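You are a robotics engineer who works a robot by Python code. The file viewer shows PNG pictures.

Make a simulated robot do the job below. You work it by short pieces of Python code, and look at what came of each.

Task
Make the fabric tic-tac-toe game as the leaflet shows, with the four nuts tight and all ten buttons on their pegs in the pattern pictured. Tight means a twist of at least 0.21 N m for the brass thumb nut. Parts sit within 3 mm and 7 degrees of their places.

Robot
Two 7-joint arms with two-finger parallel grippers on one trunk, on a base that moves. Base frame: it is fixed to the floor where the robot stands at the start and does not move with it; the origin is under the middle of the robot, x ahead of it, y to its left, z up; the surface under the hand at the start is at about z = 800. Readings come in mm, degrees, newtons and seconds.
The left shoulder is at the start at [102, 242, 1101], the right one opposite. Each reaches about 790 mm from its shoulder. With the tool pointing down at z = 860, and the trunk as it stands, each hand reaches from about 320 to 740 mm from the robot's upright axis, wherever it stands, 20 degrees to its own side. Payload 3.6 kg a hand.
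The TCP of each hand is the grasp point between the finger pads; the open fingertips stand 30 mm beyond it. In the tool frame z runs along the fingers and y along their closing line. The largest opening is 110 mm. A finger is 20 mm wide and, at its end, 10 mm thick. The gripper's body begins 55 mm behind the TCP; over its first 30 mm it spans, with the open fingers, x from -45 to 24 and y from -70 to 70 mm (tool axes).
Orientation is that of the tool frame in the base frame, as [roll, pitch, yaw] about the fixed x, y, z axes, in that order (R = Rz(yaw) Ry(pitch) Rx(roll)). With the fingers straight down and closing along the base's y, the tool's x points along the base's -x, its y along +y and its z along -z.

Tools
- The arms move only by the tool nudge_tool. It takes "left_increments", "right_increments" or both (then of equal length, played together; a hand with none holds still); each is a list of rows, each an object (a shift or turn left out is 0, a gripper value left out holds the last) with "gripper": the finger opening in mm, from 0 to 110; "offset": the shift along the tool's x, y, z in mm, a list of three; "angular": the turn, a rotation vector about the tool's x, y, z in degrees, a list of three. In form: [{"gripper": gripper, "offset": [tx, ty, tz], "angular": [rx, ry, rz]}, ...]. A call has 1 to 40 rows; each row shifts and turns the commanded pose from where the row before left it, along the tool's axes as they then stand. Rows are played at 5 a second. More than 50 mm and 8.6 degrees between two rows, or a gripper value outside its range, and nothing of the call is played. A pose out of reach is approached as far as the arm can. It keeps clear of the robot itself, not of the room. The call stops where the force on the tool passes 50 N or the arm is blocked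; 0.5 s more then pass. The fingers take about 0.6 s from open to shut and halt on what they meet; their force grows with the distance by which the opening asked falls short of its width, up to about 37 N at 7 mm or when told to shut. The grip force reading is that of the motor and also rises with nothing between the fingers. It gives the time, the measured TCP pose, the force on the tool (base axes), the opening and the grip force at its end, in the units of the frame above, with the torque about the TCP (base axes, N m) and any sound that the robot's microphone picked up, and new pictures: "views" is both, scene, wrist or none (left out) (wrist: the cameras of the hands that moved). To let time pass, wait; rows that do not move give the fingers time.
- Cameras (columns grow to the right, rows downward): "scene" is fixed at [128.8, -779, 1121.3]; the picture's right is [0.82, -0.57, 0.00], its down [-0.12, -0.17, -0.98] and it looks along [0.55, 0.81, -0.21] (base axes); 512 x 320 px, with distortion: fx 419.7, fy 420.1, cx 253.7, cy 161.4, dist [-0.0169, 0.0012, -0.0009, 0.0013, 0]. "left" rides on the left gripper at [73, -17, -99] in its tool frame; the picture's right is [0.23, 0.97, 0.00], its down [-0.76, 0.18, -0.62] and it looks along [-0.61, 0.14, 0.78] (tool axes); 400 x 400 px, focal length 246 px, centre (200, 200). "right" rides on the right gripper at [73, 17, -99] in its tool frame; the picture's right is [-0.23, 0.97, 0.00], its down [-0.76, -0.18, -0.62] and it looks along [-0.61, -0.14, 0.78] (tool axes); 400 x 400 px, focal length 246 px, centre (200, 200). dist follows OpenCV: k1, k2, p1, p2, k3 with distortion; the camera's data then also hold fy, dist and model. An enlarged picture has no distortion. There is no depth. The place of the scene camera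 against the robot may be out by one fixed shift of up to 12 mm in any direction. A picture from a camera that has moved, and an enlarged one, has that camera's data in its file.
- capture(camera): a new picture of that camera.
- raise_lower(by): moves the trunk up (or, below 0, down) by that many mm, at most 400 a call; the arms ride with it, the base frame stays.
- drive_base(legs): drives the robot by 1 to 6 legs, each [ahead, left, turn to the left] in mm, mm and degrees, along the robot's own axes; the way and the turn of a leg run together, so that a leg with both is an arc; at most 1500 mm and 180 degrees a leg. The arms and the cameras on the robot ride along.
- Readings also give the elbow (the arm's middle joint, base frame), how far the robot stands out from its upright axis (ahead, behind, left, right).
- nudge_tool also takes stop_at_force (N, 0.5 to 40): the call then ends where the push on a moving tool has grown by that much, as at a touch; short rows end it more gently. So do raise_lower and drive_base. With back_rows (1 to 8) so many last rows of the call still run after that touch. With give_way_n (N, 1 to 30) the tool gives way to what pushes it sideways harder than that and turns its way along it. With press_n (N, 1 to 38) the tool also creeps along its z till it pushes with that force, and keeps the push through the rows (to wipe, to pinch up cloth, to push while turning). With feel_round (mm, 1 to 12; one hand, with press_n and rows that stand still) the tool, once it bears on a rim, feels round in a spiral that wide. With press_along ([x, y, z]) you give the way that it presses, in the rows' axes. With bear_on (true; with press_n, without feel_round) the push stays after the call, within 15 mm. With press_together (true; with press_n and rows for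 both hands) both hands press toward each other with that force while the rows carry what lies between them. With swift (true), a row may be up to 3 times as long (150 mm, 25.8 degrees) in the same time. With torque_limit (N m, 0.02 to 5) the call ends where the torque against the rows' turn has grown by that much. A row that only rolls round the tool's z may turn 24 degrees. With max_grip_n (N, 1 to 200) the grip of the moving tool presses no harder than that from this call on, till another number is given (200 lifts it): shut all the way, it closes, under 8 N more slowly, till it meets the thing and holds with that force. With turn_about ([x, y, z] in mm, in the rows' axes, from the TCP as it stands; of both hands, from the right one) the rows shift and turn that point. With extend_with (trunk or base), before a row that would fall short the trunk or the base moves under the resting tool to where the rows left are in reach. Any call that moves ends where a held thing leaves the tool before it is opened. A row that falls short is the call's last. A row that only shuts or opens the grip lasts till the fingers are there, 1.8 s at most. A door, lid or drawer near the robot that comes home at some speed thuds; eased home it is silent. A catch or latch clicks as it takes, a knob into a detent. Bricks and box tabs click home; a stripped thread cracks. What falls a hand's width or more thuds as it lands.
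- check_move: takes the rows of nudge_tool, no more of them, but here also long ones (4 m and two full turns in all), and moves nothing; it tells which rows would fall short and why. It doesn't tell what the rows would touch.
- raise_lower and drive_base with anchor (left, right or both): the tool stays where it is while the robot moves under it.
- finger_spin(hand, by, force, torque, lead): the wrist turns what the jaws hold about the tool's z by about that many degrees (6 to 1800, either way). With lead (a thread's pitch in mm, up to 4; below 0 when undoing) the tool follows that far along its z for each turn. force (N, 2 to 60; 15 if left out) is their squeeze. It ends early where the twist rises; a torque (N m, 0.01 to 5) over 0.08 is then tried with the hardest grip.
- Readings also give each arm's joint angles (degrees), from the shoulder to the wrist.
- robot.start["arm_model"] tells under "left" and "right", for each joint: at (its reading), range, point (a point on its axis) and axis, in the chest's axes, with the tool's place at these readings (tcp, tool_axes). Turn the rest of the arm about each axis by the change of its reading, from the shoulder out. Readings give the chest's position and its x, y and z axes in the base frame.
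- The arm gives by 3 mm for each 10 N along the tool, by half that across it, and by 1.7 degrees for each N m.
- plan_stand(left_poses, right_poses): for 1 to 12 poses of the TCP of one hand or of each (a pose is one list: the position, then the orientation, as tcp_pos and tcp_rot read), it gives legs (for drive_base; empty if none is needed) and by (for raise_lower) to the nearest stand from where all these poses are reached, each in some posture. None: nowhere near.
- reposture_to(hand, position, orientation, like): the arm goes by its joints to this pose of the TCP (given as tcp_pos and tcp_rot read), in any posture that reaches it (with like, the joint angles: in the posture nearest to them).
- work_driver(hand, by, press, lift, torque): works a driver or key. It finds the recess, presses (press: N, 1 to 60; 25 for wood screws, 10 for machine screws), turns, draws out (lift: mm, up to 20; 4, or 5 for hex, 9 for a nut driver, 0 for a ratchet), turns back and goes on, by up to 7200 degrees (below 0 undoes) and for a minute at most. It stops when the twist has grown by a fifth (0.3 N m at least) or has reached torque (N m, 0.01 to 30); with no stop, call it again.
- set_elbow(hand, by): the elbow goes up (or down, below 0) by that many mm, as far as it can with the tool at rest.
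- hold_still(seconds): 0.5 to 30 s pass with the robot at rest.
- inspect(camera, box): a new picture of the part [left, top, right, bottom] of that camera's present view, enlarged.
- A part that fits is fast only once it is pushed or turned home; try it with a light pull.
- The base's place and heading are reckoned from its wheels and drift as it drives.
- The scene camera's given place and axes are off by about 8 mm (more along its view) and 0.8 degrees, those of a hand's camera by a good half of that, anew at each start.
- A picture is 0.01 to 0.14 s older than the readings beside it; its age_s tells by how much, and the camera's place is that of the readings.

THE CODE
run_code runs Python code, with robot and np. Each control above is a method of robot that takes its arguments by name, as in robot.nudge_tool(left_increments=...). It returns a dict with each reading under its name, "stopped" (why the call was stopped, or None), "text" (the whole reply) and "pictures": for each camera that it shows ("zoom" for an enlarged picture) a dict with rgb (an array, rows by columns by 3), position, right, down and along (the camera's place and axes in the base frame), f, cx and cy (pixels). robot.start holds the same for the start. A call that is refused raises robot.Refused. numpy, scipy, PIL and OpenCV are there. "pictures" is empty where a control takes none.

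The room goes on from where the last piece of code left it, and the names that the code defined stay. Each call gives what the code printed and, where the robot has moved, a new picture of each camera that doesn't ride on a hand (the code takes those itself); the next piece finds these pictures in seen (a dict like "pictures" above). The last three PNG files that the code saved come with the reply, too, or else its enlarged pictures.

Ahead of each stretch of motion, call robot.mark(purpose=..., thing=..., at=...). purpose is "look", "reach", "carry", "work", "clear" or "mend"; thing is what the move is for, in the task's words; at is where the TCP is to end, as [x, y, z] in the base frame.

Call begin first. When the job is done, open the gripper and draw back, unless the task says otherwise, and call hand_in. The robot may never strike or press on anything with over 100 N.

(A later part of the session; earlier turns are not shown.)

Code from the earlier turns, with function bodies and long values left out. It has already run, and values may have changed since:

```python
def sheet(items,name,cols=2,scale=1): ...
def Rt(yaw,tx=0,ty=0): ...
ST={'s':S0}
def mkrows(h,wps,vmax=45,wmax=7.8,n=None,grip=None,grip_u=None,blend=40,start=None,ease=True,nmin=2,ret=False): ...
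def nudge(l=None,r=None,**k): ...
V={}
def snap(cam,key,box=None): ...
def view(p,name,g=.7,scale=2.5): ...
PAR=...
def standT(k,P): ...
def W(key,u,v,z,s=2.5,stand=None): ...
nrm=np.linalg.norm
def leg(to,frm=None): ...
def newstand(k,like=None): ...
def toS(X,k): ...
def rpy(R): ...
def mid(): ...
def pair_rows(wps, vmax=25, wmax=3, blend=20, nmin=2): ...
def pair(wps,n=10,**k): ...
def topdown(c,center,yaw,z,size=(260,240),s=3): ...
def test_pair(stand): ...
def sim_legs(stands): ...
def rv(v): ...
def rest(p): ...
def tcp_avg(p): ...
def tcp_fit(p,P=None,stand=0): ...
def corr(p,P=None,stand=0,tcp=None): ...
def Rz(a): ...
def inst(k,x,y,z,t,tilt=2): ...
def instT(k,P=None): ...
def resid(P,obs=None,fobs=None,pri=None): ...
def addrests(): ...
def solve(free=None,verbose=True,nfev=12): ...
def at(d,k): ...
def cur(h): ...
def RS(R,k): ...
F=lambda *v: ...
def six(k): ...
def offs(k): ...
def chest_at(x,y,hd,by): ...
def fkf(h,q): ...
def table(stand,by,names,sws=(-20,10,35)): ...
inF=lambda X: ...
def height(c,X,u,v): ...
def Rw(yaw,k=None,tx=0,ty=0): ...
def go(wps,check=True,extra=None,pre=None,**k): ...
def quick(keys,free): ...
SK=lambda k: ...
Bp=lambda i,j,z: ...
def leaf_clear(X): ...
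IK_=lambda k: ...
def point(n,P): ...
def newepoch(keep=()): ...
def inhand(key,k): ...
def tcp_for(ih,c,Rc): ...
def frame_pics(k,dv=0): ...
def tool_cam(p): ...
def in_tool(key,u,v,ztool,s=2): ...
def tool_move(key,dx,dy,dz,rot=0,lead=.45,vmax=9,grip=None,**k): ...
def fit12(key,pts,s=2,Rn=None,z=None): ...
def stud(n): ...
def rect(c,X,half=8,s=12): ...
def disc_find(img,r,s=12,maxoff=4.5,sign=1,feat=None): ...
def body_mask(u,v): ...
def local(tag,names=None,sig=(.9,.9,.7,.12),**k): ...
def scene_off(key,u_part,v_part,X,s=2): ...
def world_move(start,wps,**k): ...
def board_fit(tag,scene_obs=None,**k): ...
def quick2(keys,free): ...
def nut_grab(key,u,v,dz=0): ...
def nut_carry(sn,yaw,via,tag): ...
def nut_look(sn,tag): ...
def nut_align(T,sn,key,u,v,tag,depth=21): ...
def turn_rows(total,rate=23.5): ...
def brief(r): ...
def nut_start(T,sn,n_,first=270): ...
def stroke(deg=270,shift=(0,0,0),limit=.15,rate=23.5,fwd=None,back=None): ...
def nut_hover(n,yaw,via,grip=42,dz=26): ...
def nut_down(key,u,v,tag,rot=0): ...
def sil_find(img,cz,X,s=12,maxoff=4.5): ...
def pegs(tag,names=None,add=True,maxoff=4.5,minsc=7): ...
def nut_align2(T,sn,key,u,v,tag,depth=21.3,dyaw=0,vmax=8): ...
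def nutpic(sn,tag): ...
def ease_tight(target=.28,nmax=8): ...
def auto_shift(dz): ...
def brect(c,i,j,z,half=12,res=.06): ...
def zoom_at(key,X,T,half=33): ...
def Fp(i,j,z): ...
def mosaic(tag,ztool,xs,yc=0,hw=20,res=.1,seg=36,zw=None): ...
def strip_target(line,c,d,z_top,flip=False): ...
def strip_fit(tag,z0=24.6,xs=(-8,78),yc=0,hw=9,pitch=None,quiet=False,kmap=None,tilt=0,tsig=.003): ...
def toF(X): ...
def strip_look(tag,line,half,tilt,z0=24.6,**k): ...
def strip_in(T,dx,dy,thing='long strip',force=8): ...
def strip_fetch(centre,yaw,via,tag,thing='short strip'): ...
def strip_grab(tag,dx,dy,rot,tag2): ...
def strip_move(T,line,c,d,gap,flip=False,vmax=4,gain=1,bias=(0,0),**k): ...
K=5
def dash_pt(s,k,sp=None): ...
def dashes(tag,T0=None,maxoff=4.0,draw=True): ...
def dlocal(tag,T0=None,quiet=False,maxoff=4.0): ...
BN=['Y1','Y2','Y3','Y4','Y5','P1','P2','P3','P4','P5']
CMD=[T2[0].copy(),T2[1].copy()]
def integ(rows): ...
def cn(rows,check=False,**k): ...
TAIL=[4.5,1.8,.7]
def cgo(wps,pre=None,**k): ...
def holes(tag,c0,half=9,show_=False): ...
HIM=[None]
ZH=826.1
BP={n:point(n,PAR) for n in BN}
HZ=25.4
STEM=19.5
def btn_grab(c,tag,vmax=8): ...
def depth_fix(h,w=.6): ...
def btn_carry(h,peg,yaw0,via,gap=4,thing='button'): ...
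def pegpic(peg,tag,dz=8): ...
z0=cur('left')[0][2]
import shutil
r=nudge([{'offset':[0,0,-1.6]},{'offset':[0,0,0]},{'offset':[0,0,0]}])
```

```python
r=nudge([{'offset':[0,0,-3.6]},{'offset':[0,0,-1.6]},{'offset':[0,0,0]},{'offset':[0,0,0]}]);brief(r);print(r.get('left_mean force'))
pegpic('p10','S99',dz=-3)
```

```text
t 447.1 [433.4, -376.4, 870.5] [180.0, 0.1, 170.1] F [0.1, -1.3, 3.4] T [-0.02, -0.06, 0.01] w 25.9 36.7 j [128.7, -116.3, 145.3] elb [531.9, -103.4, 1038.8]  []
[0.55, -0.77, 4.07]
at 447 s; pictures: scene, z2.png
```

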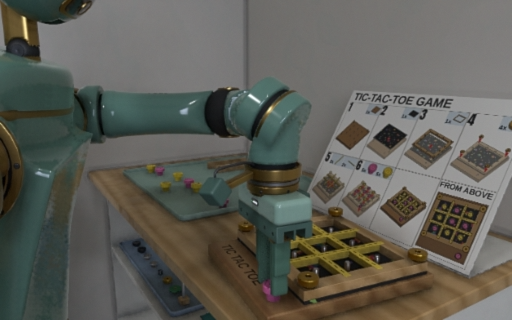

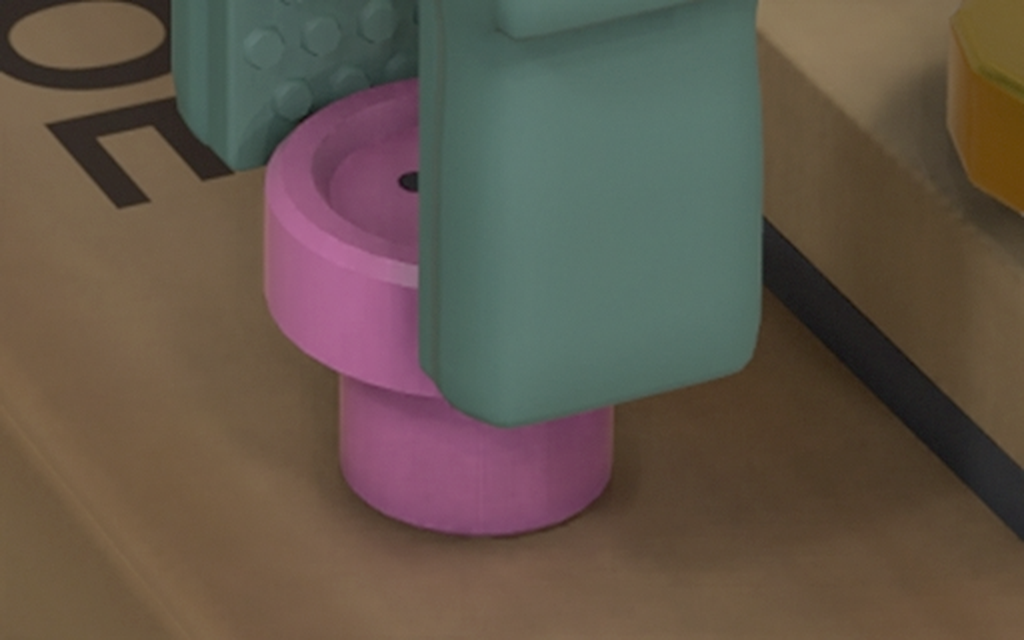

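```python
r=nudge([{'offset':[0,0,-3.2]},{'offset':[0,0,0]},{'offset':[0,0,0]}]);brief(r);print(r.get('left_mean force'))
pegpic('p10','S100',dz=-3)
```

```text
t 447.8 [431.8, -375.5, 873.0] [180.0, 0.1, 170.0] F [0.8, 0.0, -0.6] T [-0.01, -0.03, 0.01] w 25.9 37.1 j [129.2, -116.4, 145.4] elb [532.6, -102.9, 1039.3]  []
[0.39, -0.77, 0.02]
at 448 s; pictures: scene, z2.png
```

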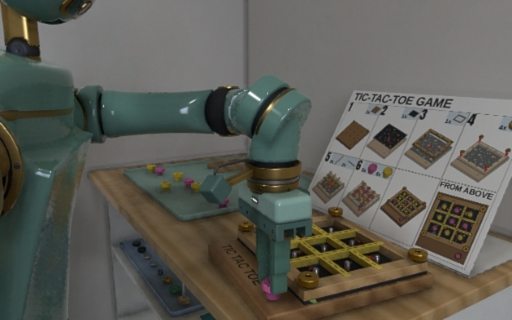

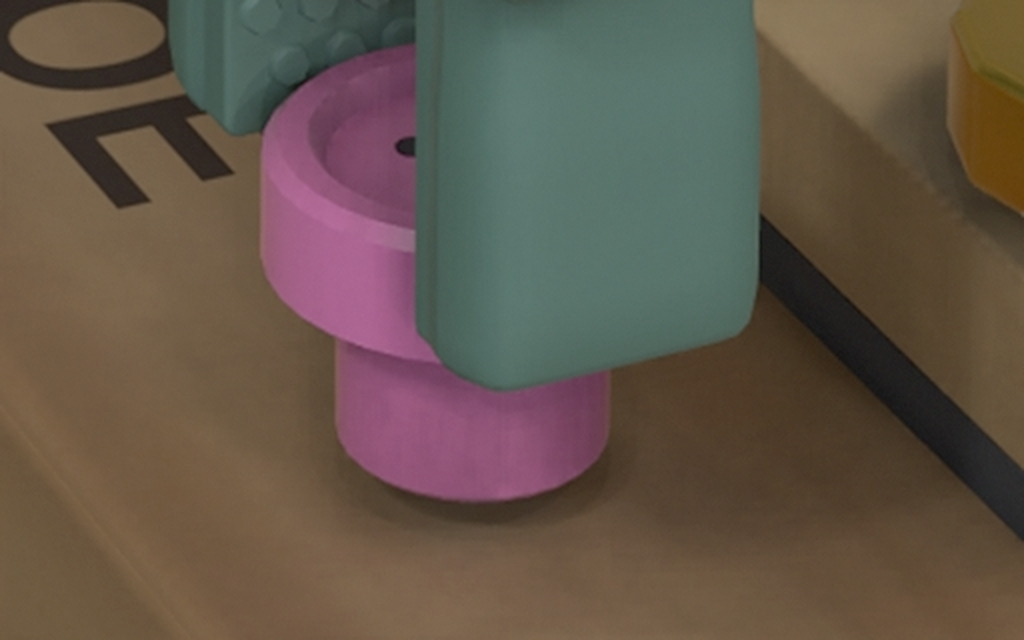

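```python
r=nudge([{'offset':[0,0,0]}]*4,press_n=6);brief(r)
pegpic('p10','S101',dz=-3);shutil.copy('z2.png','z3.png')
t,R=tcp_fit(snap('left','L101'),stand=K);print('read',t,rpy(R),'cmd',CMD[0],rpy(CMD[1]))
CMD[0]=np.array([CMD[0][0],CMD[0][1],825.3+STEM+HZ])
OFF=np.zeros(3)
def btn_fetch(n,yaw,thing,via=(0,0,0),tag=None,above=0,grip=40):
    X=BP[n];g=np.array([X[0],X[1],ZH+HZ+above]);t,R=CMD[0].copy(),CMD[1].copy()
    robot.mark(purpose='reach',thing=thing,at=toS(g-[0,0,above],K).tolist())
    top=np.array([X[0],X[1],905.]);mid=(t+top)/2+via;mid[2]=922
    Rm=Rt(rpy(R)[2]+((yaw-rpy(R)[2]+180)%360-180)/2)
    r=cgo([(np.array([t[0],t[1],922.]),R),(mid,Rm),(top,Rt(yaw)),(g,)],blend=[24,100,24],pre=[{'gripper':34}],grip=grip,grip_u=1.2)
    if not r: return
    t,R=tcp_fit(snap('left',tag),stand=K);print('read',t,rpy(R),'cmd',CMD[0],rpy(CMD[1]))
    h=holes(tag,[0,0,(t[2]+CMD[0][2])/2-ZH]);print(n,h);sheet([HIM[0]],'z2.png',cols=1);view(V[tag],'z1.png',.7,2)
    return h
h=btn_fetch('Y2',86,'yellow button',tag='L102',above=12)
```

```text
t 448.8 [433.1, -375.5, 871.0] [-179.8, 0.1, 170.1] F [0.4, -2.6, 6.4] T [-0.1, -0.06, -0.02] w 26.0 36.8 j [128.6, -116.0, 145.2] elb [532.4, -104.7, 1035.3]  []
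read [ 433.3 -378.6  871. ] [-179.8, 0.17, 169.61] cmd [ 432.8 -377.6  883.5] [-180.0, 0.0, 169.36]
t 453.1 [595.6, 76.6, 860.6] [179.9, 0.2, 86.9] F [0.0, 0.5, -0.4] T [0.0, 0.0, -0.01] w 40.3 0.0 j [131.1, -121.4, 11.2] elb [440.5, 319.0, 1009.6]  []
read [601.7  72.9 860.9] [179.93, 0.13, 86.28] cmd [600.4  72.6 863.5] [180.0, 0.0, 86.0]
Y2 (array([ 2.8,  0.5, 36.1]), np.float64(-0.044783892977989126), np.float64(5.961445011345979))
at 453 s; pictures: scene, z3.png, z2.png, z1.png
```

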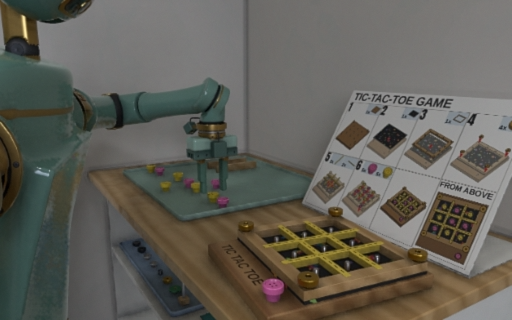

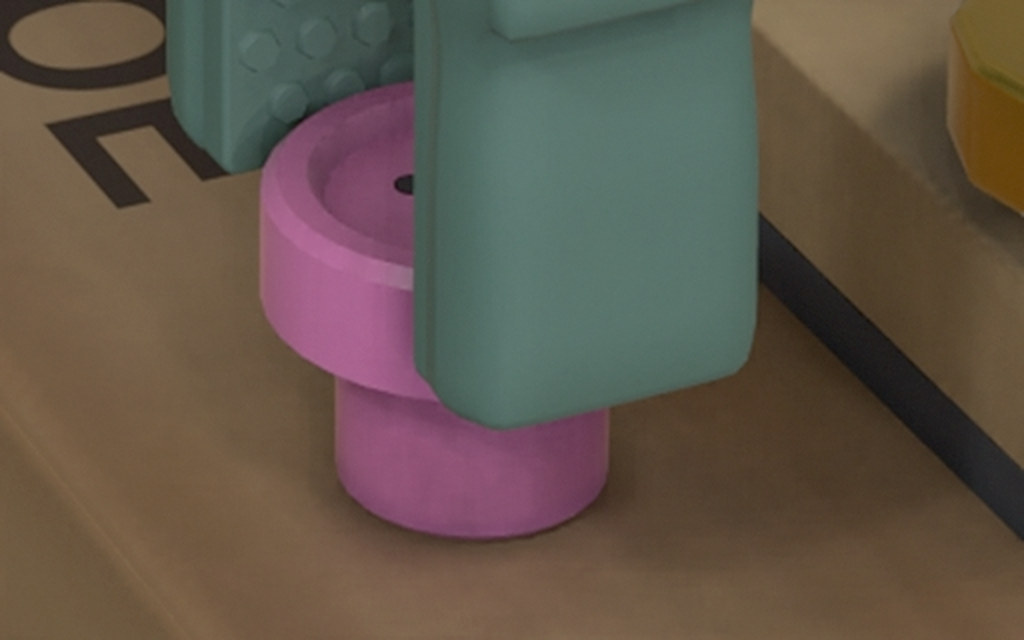

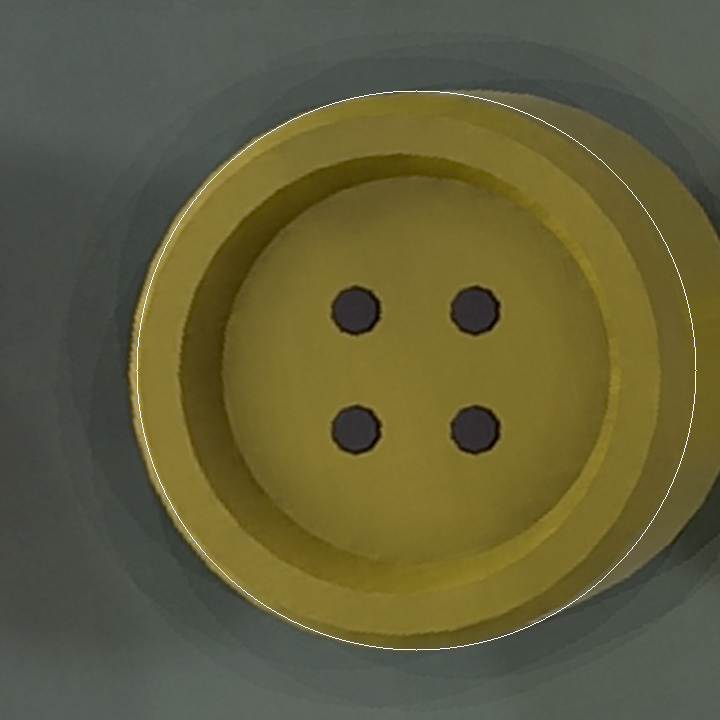

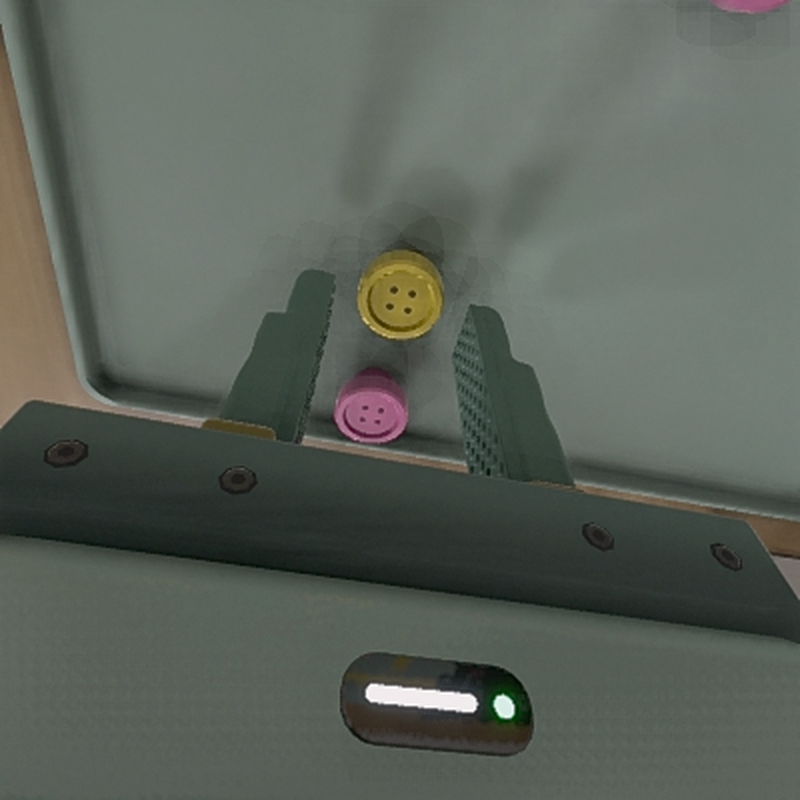

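```python
HS=5.935;ZH=825.8
CMD[0][2]=861.1
def btn_look(peg,tag):
    T,n=dlocal(tag+'d');h=holes(tag,[0,0,HZ]);c=depth_fix(h);t,R=T
    foot=t+R@(c+[0,0,STEM]);e=point(peg,PAR)-foot
    print(' button in hand',np.round(c,2),'ang %.1f sp %.3f'%h[1:],'\n cmd',np.round(CMD[0],1),rpy(CMD[1]),'seen',np.round(t,1),rpy(R),'\n peg - foot',np.round(e,2),'holes vs board %.1f'%((rpy(R)[2]-h[1]-PAR['bt']+45)%90-45))
    pegpic(peg,tag+'s',dz=8)
    return T,e,n,c
h=btn_grab(depth_fix(h,.7),'L103',vmax=6)
if h:
    r=btn_carry(h,'pFL',80,[-10,0,0],gap=4,thing='yellow button')
    if r: T,e,n,c=btn_look('pFL','L104');view(V['L104'],'z1.png',.7,2)
```

```text
t 454.6 [596.4, 80.8, 850.6] [-180.0, 0.1, 86.9] F [0.6, -0.2, -0.3] T [-0.03, -0.01, 0.0] w 26.2 37.0 j [128.2, -118.4, 8.7] elb [435.6, 321.1, 1010.8]  []
in hand (array([-0.6, -0.3, 25.4]), np.float64(-0.06480526293896105), np.float64(5.974096944001844))
t 457.7 [644.8, -267.1, 891.7] [-179.9, -0.1, 79.4] F [0.3, 0.7, -0.6] T [-0.01, 0.0, -0.01] w 26.2 36.9 j [131.1, -136.3, 32.2] elb [573.7, 4.6, 1002.0]  []
 dashes {'A': 2, 'B': 6, 'C': 0, 'D': 7} corr [-1.87, -0.52, -0.96, 0.19, -0.02, -0.12] rms px 0.10
 button in hand [-0.4 -0.3 24.8] ang -0.1 sp 5.978 
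 cmd [ 645.2 -271.   889.7] [180.0, 0.0, 78.59] seen [ 645.  -272.2  890.6] [-179.86, -0.24, 78.72] 
 peg - foot [ 0.3  1.1 -5. ] holes vs board 0.1
at 458 s; pictures: scene, z2.png, z1.png
```

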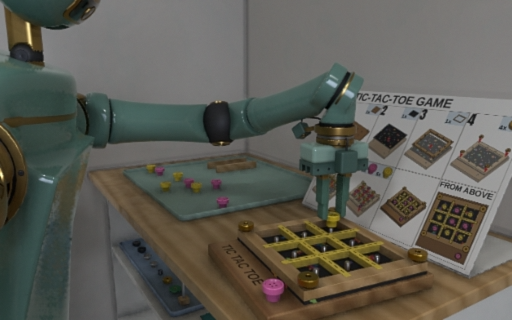

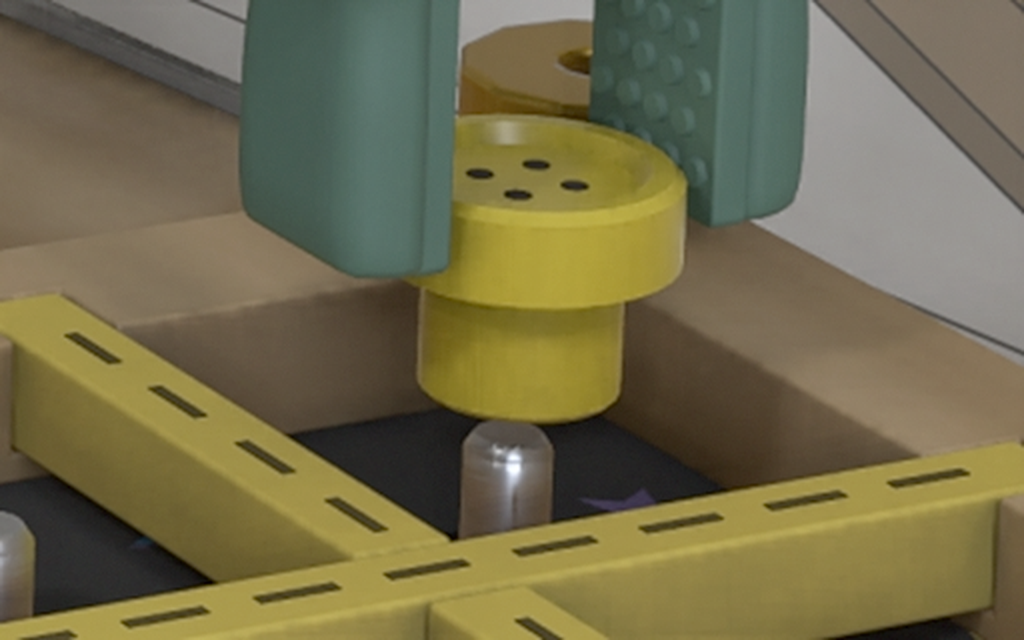

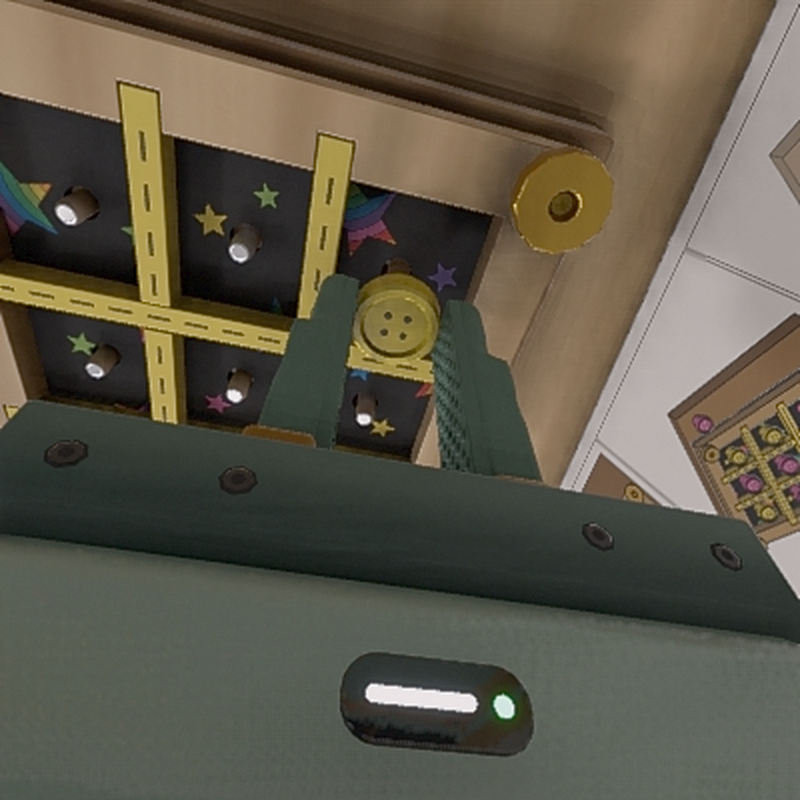

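```python
def btn_put(T,e,c,thing,extra=(0,0),seat=829.8):
    t,R=T;mv=R.T@np.array([e[0]+extra[0],e[1]+extra[1],0])
    zend=max(seat+STEM+c[2]-.3,874.6);dz=t[2]-zend;gap=-e[2]
    robot.mark(purpose='work',thing=thing,at=(np.array(ST['s']['left_tcp_pos'])-[0,0,dz]).tolist())
    a=max(gap-3,.5);rest=dz-a-2.0-2.0
    rows=[{'offset':[float(mv[0]),float(mv[1]),float(a)]},{'offset':[0,0,2.0]},{'offset':[0,0,2.0]}]+[{'offset':[0,0,float(rest*w)]} for w in (.32,.36,.22,.1)]
    return cn(rows,stop_at_force=7)
r=btn_put(T,e,c,'yellow button',extra=(-.15,.15))
T,e,n,c=btn_look('pFL','L105')
```

```text
t 459.4 [644.1, -264.5, 875.3] [179.9, 0.0, 79.3] F [3.3, -2.3, 1.9] T [-0.09, -0.06, 0.03] w 26.2 37.1 j [128.1, -135.0, 31.2] elb [572.7, 6.2, 991.5]  []
 dashes {'A': 1, 'B': 5, 'C': 0, 'D': 7} corr [-1.22, -0.64, -0.62, 0.18, -0.0, -0.05] rms px 0.11
 button in hand [-0.3 -0.3 24.8] ang -0.1 sp 5.979 
 cmd [ 645.4 -269.7  873.7] [180.0, 0.0, 78.59] seen [ 644.8 -270.7  874.9] [179.92, -0.19, 78.74] 
 peg - foot [ 0.3 -0.3 10.7] holes vs board 0.2
at 459 s; pictures: scene, z2.png
```

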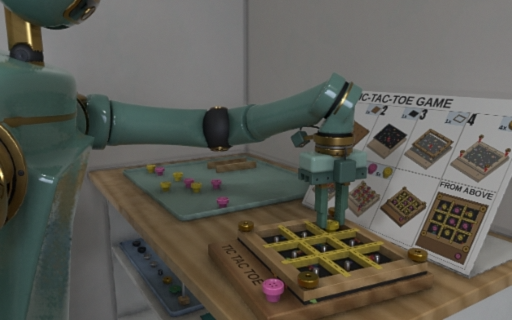

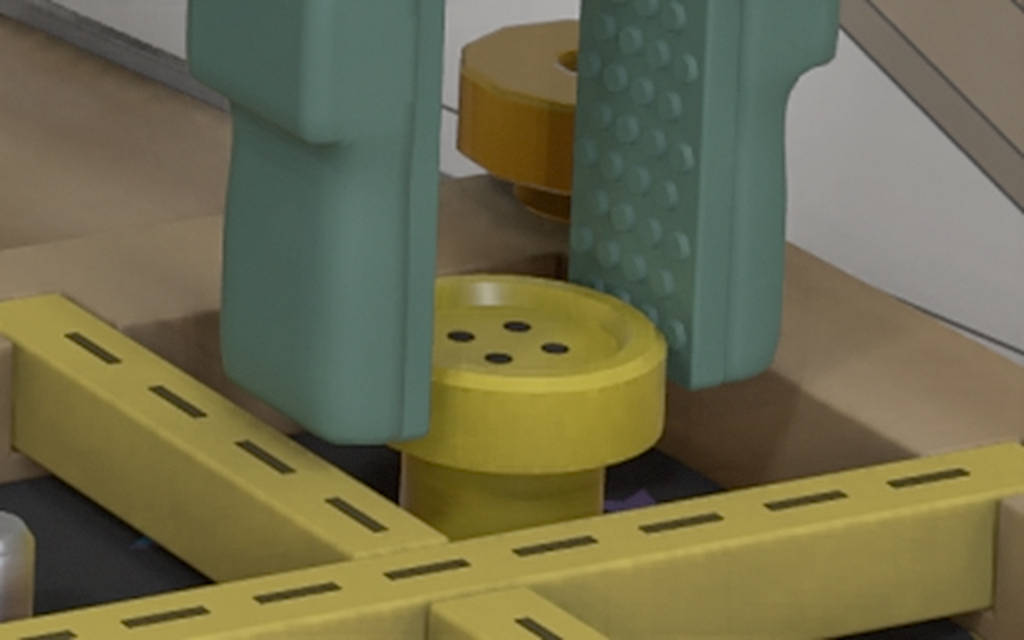

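```python
OFFB=np.array([-.6,-.95,1.0]);HZ=26.2
for n_b in BN: BP[n_b]=point(n_b,PAR)+[.3,1.8,0]
def btn_carry(h,peg,yaw0,via,gap=4,thing='button'):
    c=depth_fix(h);X=point(peg,PAR)-OFFB
    yaw=PAR['bt']+h[1];yaw+=90*np.round((yaw0-yaw)/90);R=Rt(yaw)
    P=X+[0,0,gap]-R@(c+[0,0,STEM])
    robot.mark(purpose='carry',thing=thing,at=toS(P-[0,0,gap+11],K).tolist())
    top=np.array([P[0],P[1],932]);t=CMD[0]
    mid=(t+top)/2;mid[2]=936
    Rm=Rt(rpy(CMD[1])[2]+((yaw-rpy(CMD[1])[2]+180)%360-180)/2)
    return cgo([(t+[0,0,62],),(mid+via,Rm),(top,R),(P,)],blend=[30,100,22])
h=btn_fetch('P5',86,'pink button',tag='L106',via=(-10,0,0))
pegpic('pFL','S106');shutil.copy('z2.png','z3.png');sheet([HIM[0]],'z2.png',cols=1)
```

```text
t 463.1 [592.2, 28.8, 852.4] [179.9, -0.2, 86.3] F [0.4, 0.5, 0.1] T [0.01, 0.0, 0.02] w 40.3 0.1 j [131.0, -121.8, 20.2] elb [475.9, 288.8, 1002.8]  []
read [597.1  24.8 852.9] [179.88, -0.16, 85.75] cmd [597.3  24.7 852. ] [180.0, 0.0, 86.0]
P5 (array([ 2.4,  1.4, 26.7]), np.float64(-0.6599598153857187), np.float64(5.9110621762190885))
at 463 s; pictures: scene, z1.png, z3.png, z2.png
```

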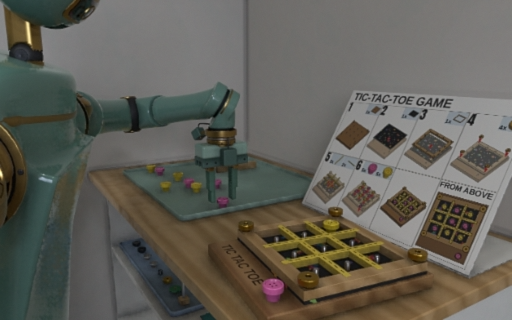

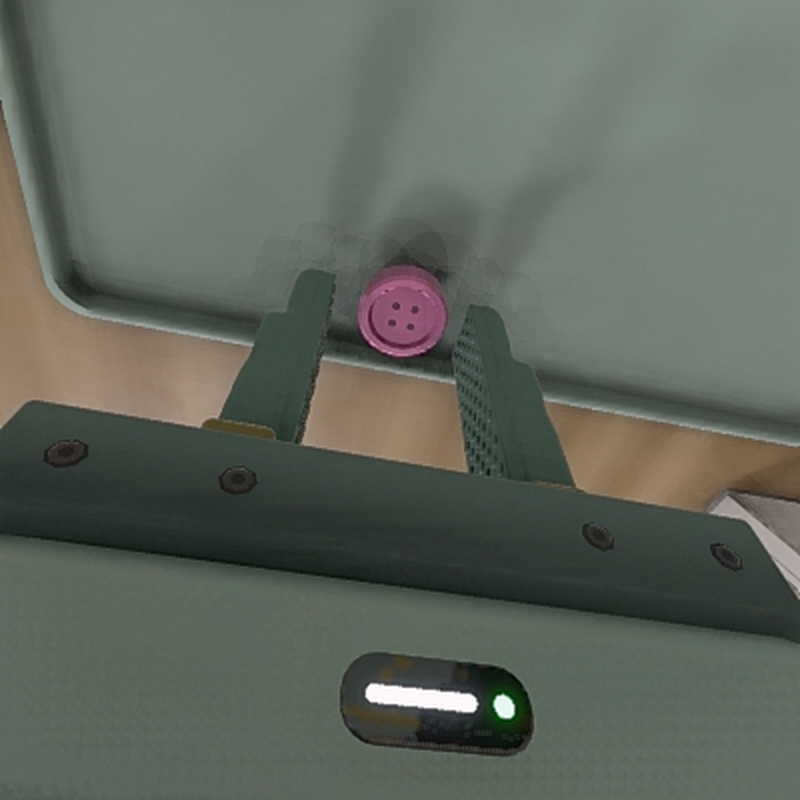

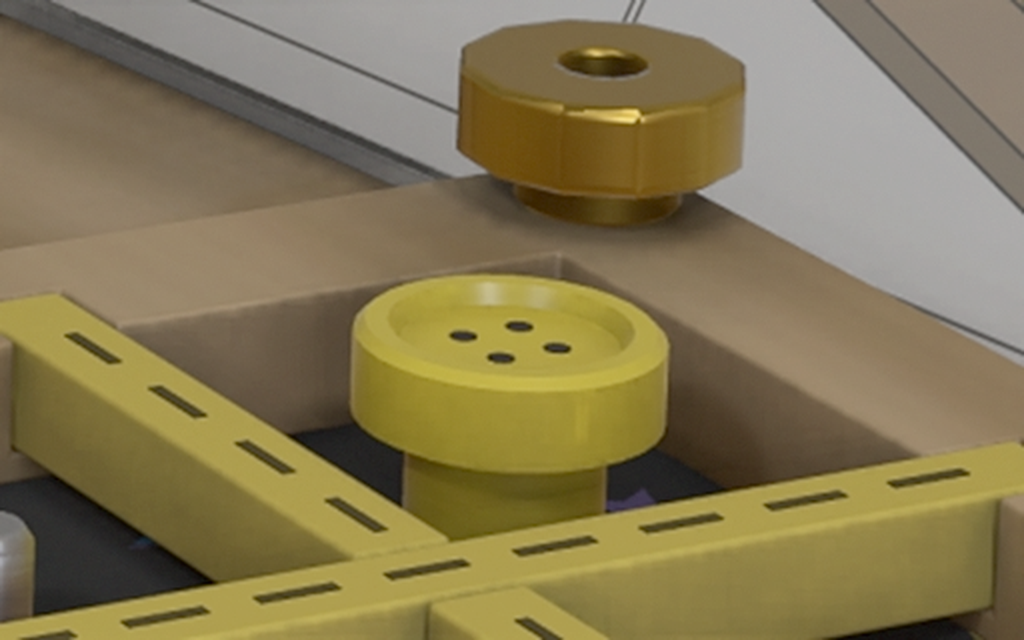

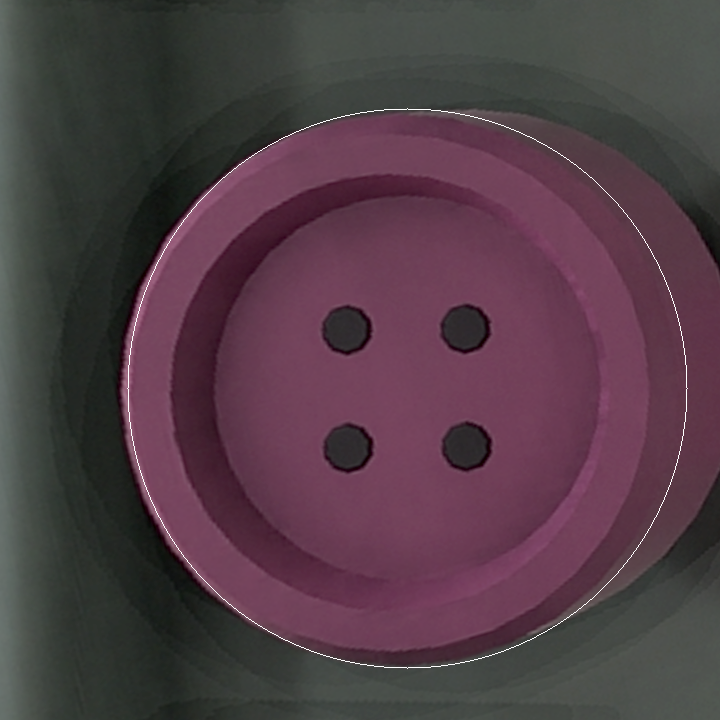

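```python
def btn_take(h,peg,thing,tag,yaw0=80):
    h=btn_grab(depth_fix(h,.7),tag+'g',vmax=6)
    if h and 25<ST['s']['left_gripper_width']<28:
        r=btn_carry(h,peg,yaw0,[-10,0,0],gap=4,thing=thing)
        if r:
            g=btn_look(peg,tag);view(V[tag],'z1.png',.7,2);return g
T,e,n,c=btn_take(h,'pFM','pink button','L107')
```

```text
t 463.8 [593.3, 30.6, 854.0] [179.9, -0.1, 86.3] F [0.3, -0.6, 1.1] T [-0.03, -0.02, 0.0] w 26.1 36.9 j [130.8, -121.5, 19.4] elb [471.8, 293.2, 1003.6]  []
in hand (array([ 1.8, -0.5, 26.2]), np.float64(-1.0366558044244982), np.float64(5.913026052009914))
t 466.9 [631.4, -327.5, 890.0] [179.8, 0.0, 78.1] F [-0.8, -0.9, -0.3] T [0.01, 0.01, 0.04] w 26.1 37.2 j [126.3, -135.3, 29.8] elb [557.0, -56.4, 1003.5]  []
 dashes {'A': 3, 'B': 6, 'C': 8, 'D': 9} corr [-0.71, -0.34, 0.12, 0.26, -0.04, -0.01] rms px 0.09
 button in hand [ 1.5 -0.5 26.5] ang -1.0 sp 5.913 
 cmd [ 633.4 -332.3  890.3] [180.0, 0.0, 77.61] seen [ 631.5 -332.6  889.9] [179.79, -0.23, 77.6] 
 peg - foot [ 1.1 -0.8 -2.7] holes vs board -0.1
at 467 s; pictures: scene, z2.png, z1.png
```

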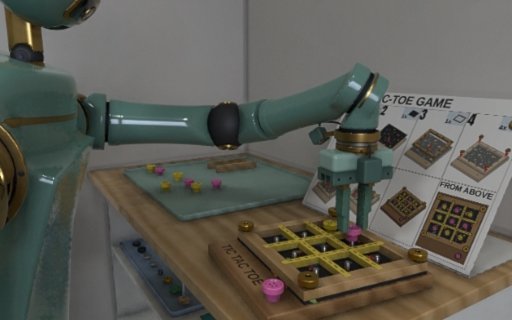

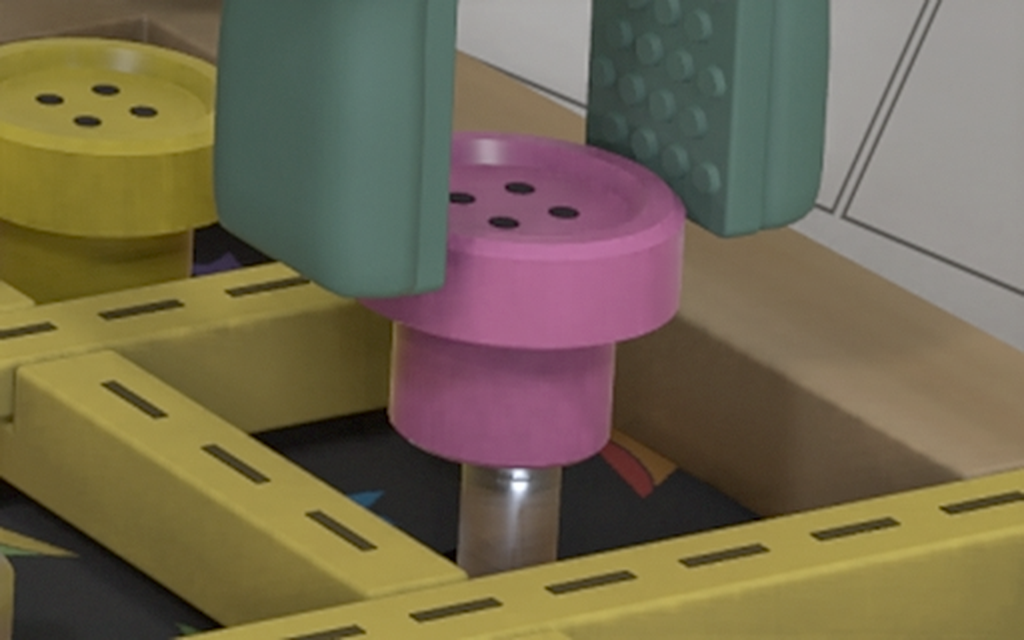

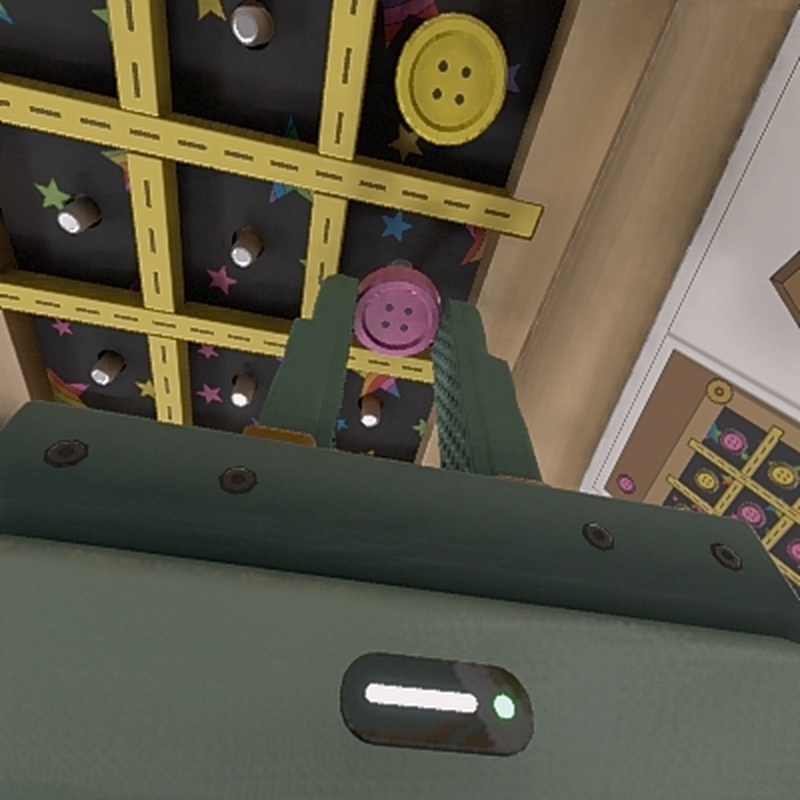

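```python
def btn_put(T,e,c,thing,gain=.8,seat=830.4):
    t,R=T;mv=R.T@np.array([e[0],e[1],0])*gain
    zend=max(seat+STEM+c[2]-.8,874.6);dz=t[2]-zend;gap=-e[2]
    robot.mark(purpose='work',thing=thing,at=(np.array(ST['s']['left_tcp_pos'])-[0,0,dz]).tolist())
    a=max(gap-3,.3);rest=dz-a-1.5-2.0
    rows=[{'offset':[float(mv[0]),float(mv[1]),float(a)]},{'offset':[0,0,1.5]},{'offset':[0,0,2.0]}]+[{'offset':[0,0,float(rest*w)]} for w in (.32,.36,.22,.1)]
    return cn(rows,stop_at_force=8)
def btn_grab(c,tag,vmax=8):
    dz=c[2]-HZ
    r=cn([{'offset':[float(c[0]),float(c[1]),float(dz)],'gripper':35},{'offset':[0,0,0]},{'gripper':0}])
    h=holes(tag,[0,0,HZ]);print('in hand',h);return h
r=btn_put(T,e,c,'pink button')
T,e,n,c=btn_look('pFM','L108')
```

```text
t 468.6 [632.8, -327.4, 876.6] [180.0, -0.1, 78.2] F [-1.0, 1.0, 0.4] T [0.06, 0.03, -0.03] w 26.1 37.0 j [123.9, -134.2, 28.2] elb [558.3, -58.2, 997.3]  []
 dashes {'A': 3, 'B': 6, 'C': 7, 'D': 9} corr [-1.09, -0.96, 0.38, 0.2, -0.04, -0.09] rms px 0.09
 button in hand [ 1.5 -0.5 26.5] ang -1.0 sp 5.912 
 cmd [ 634.3 -332.9  875.9] [180.0, 0.0, 77.61] seen [ 633.3 -333.3  877.1] [179.91, -0.29, 77.62] 
 peg - foot [-0.6 -0.1 10.2] holes vs board -0.0
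at 469 s; pictures: scene, z2.png
```

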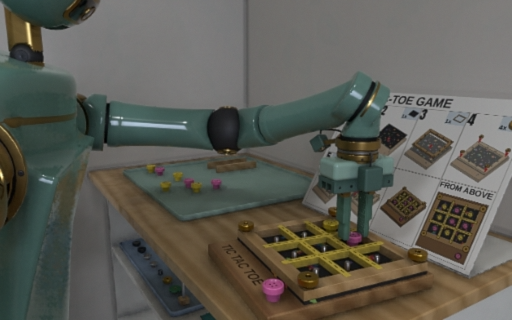

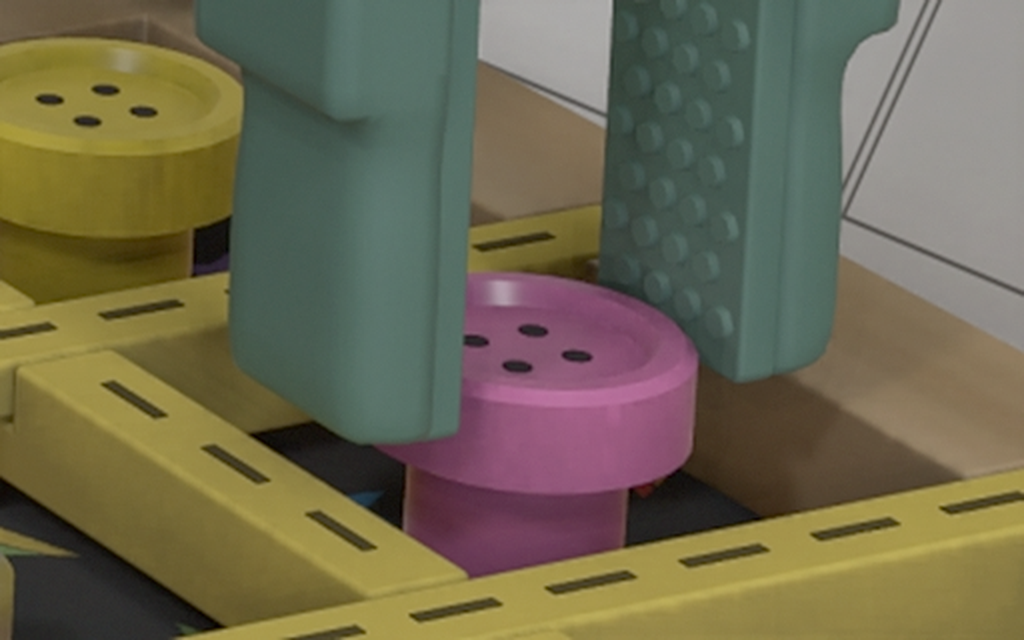

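```python
OFFB=np.array([-.9,-.6,1.1])
for n_b in BN: BP[n_b]=point(n_b,PAR)+[.8,2.5,0]
def btn_fetch(n,yaw,thing,via=(-10,0,0),tag=None,above=0,grip=40,down=0):
    X=BP[n];g=np.array([X[0],X[1],ZH+HZ+above])
    pre=([{'offset':[0,0,float(down)]}] if down else [])+[{'gripper':34}]
    t,R=CMD[0]+CMD[1]@[0,0,down],CMD[1].copy()
    robot.mark(purpose='reach',thing=thing,at=toS(g-[0,0,above],K).tolist())
    top=np.array([X[0],X[1],905.]);mid=(t+top)/2+via;mid[2]=922
    Rm=Rt(rpy(R)[2]+((yaw-rpy(R)[2]+180)%360-180)/2)
    rows=pre+mkrows('left',[(np.array([t[0],t[1],922.]),R),(mid,Rm),(top,Rt(yaw)),(g+[0,0,sum(TAIL)],)],start=(t,R),blend=[24,100,24],grip=grip,grip_u=1.2)+[{'offset':[0,0,z]} for z in TAIL]
    r=cn(rows,check=True)
    if not r: return
    t,R=tcp_fit(snap('left',tag),stand=K);print('read',t,rpy(R),'cmd',CMD[0],rpy(CMD[1]))
    h=holes(tag,[0,0,(t[2]+CMD[0][2])/2-ZH]);print(n,h);view(V[tag],'z1.png',.7,1.5)
    view(snap('scene',tag+'s',[250,205,410,305]),'z3.png',.7,2)
    return h
h=btn_fetch('Y3',86,'yellow button',tag='L109',down=.8)
```

```text
t 472.9 [601.9, 178.4, 851.8] [179.9, 0.2, 86.5] F [0.7, 0.3, 0.2] T [0.0, 0.03, -0.02] w 40.0 0.0 j [127.4, -107.5, -16.4] elb [367.0, 350.6, 1047.3]  []
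read [608.5 174.3 851.6] [179.86, 0.18, 86.02] cmd [607.8 174.3 852. ] [180.0, 0.0, 86.0]
Y3 (array([ 0.9,  0.2, 26. ]), np.float64(-0.3256849304008256), np.float64(5.9897945690916465))
at 473 s; pictures: scene, z1.png, z3.png
```

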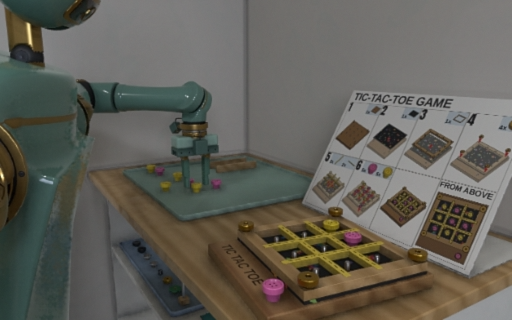

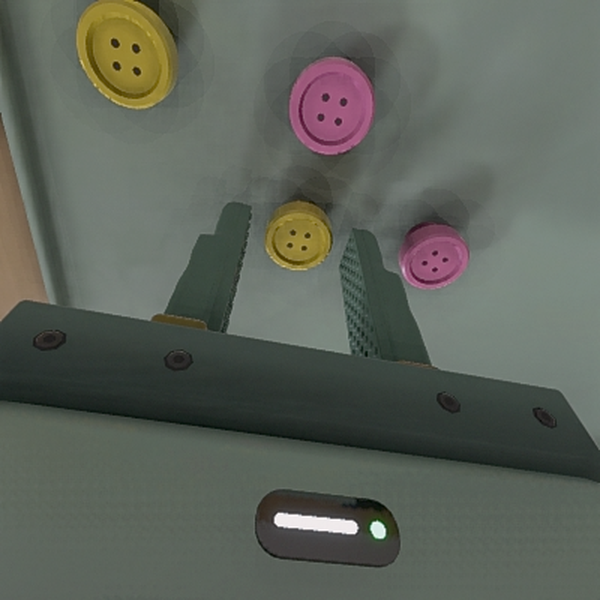

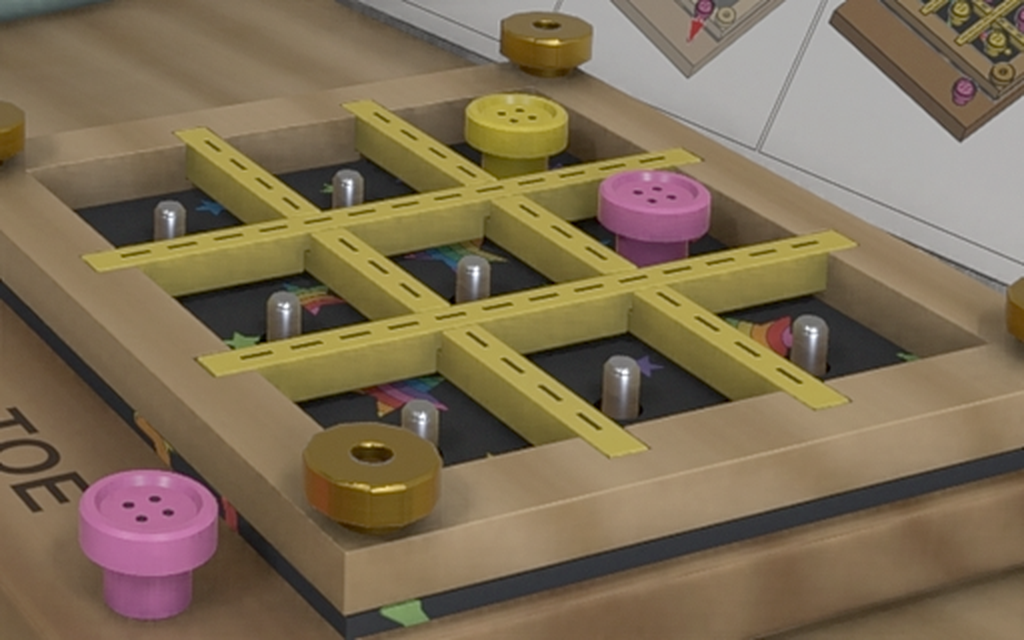

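```python
T,e,n,c=btn_take(h,'pFR','yellow button','L110')
```

```text
t 473.9 [602.2, 180.0, 853.7] [179.9, 0.2, 86.5] F [-1.0, 0.4, 2.2] T [0.04, -0.01, 0.02] w 26.2 36.3 j [127.7, -107.9, -16.6] elb [367.0, 350.6, 1047.3]  []
in hand (array([ 0.3, -0.4, 26.2]), np.float64(-0.3375793779036087), np.float64(5.930773696084878))
t 478.0 [621.1, -386.5, 890.1] [179.8, 0.1, 78.7] F [-0.4, 0.4, 0.0] T [0.02, -0.02, 0.03] w 26.2 37.3 j [119.7, -131.5, 23.0] elb [525.4, -119.7, 1019.9]  []
 dashes {'A': 3, 'B': 5, 'C': 9, 'D': 0} corr [-1.2, -0.49, 0.82, 0.12, 0.03, -0.02] rms px 0.10
 button in hand [ 0.1 -0.4 26.3] ang -0.3 sp 5.930 
 cmd [ 621.8 -391.8  889.9] [180.0, 0.0, 78.31] seen [ 620.5 -390.9  890.6] [179.88, -0.05, 78.24] 
 peg - foot [ 0.4 -1.3 -3.6] holes vs board -0.1
at 478 s; pictures: scene, z2.png, z1.png
```

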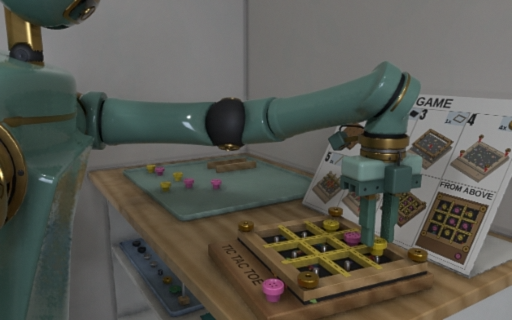

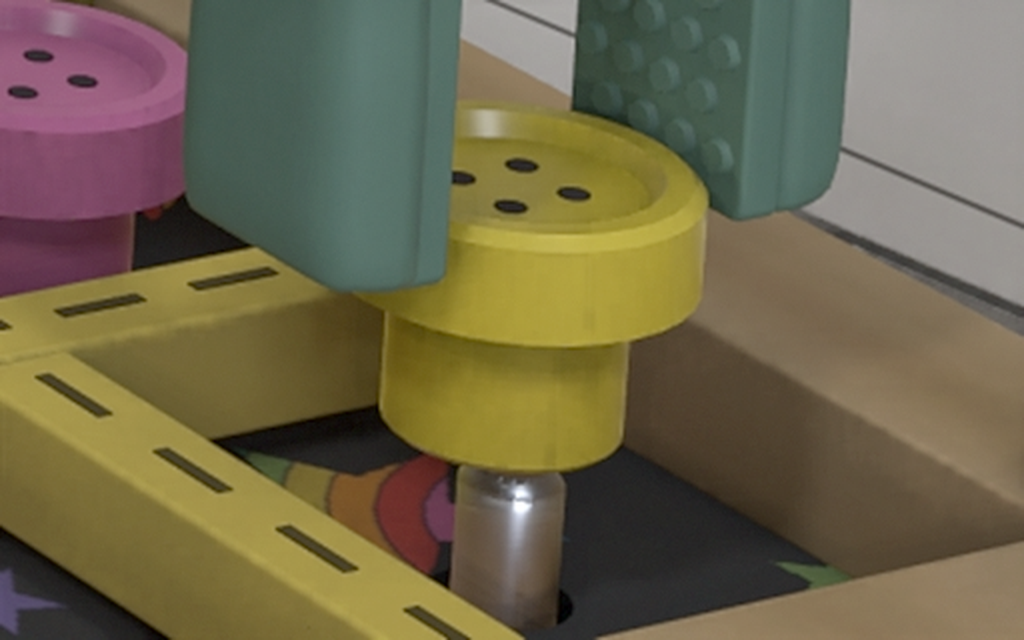

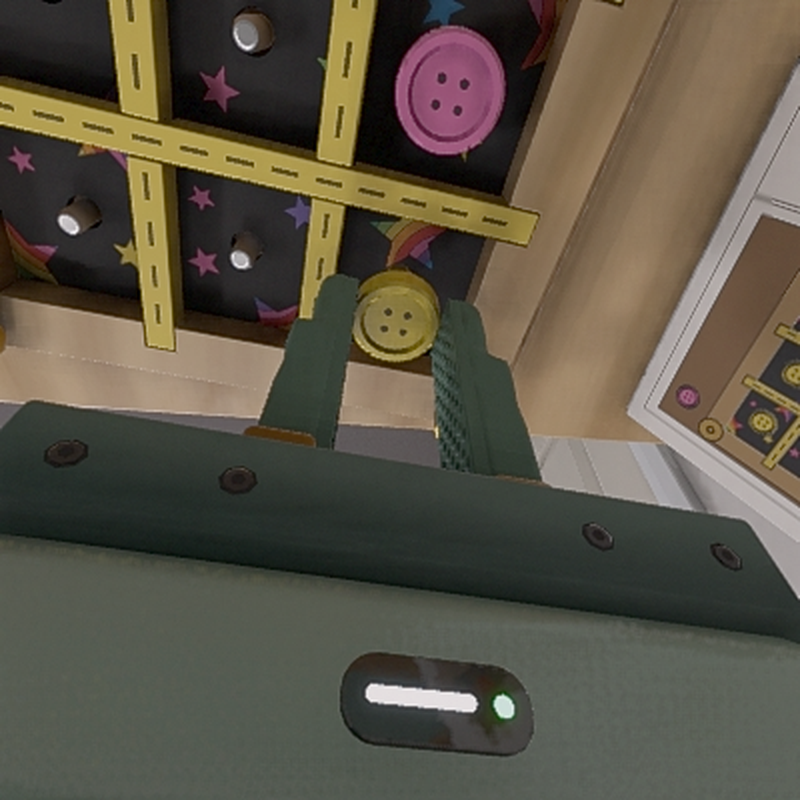

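```python
def btn_put(T,e,c,thing,gain=.7,seat=830.4):
    t,R=T;mv=R.T@np.array([e[0],e[1],0])*gain
    zend=max(seat+STEM+c[2]-.9,874.6);z=.3*t[2]+.7*(CMD[0][2]+OFFB[2]);dz=z-zend;gap=-e[2]
    robot.mark(purpose='work',thing=thing,at=(np.array(ST['s']['left_tcp_pos'])-[0,0,dz]).tolist())
    a=max(gap-3,.3);rest=dz-a-1.5-2.0
    rows=[{'offset':[float(mv[0]),float(mv[1]),float(a)]},{'offset':[0,0,1.5]},{'offset':[0,0,2.0]}]+[{'offset':[0,0,float(rest*w)]} for w in (.32,.36,.22,.1)]
    return cn(rows,stop_at_force=9)
def btn_finish(T,e,c,peg,thing,tag,**k):
    r=btn_put(T,e,c,thing,**k);T,e,n,c=btn_look(peg,tag)
    print(' seen-cmd',np.round(T[0]-CMD[0],2))
    ok=(not r['stopped']) and 9.8<e[2]<11.8 and nrm(e[:2])<1.3 and n>5
    return ok,float(np.clip(10.8-e[2],0,1)) if 10.8-e[2]>.35 else 0
ok,dn=btn_finish(T,e,c,'pFR','yellow button','L111')
if ok: h=btn_fetch('Y1',86,'yellow button',tag='L112',down=dn)
```

```text
t 479.6 [621.5, -388.2, 876.1] [179.8, 0.0, 78.7] F [-0.8, 0.6, 3.7] T [-0.02, 0.01, -0.02] w 26.2 37.4 j [117.1, -129.7, 21.2] elb [523.9, -120.4, 1008.4]  []
 dashes {'A': 3, 'B': 5, 'C': 9, 'D': 0} corr [-1.06, -0.01, 0.54, 0.14, 0.05, 0.04] rms px 0.13
 button in hand [ 0.1 -0.5 26.3] ang -0.4 sp 5.931 
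 cmd [ 622.1 -392.7  874.3] [180.0, 0.0, 78.31] seen [ 621.4 -392.2  876.7] [179.94, -0.12, 78.26] 
 peg - foot [-0.5 -0.1 10.3] holes vs board -0.0
 seen-cmd [-0.7  0.5  2.4]
t 484.9 [539.8, 232.2, 852.8] [179.6, 0.0, 86.4] F [0.3, 0.0, 0.4] T [-0.03, -0.01, 0.0] w 40.1 0.1 j [127.5, -107.7, -25.0] elb [281.4, 368.7, 1047.6]  []
read [546.9 229.3 852.8] [179.64, 0.04, 85.92] cmd [546.6 228.5 852. ] [180.0, 0.0, 86.0]
Y1 (array([ 1.2, -0.3, 26.6]), np.float64(-0.43590707804651174), np.float64(5.95262836357214))
at 485 s; pictures: scene, z2.png, z1.png, z3.png
```

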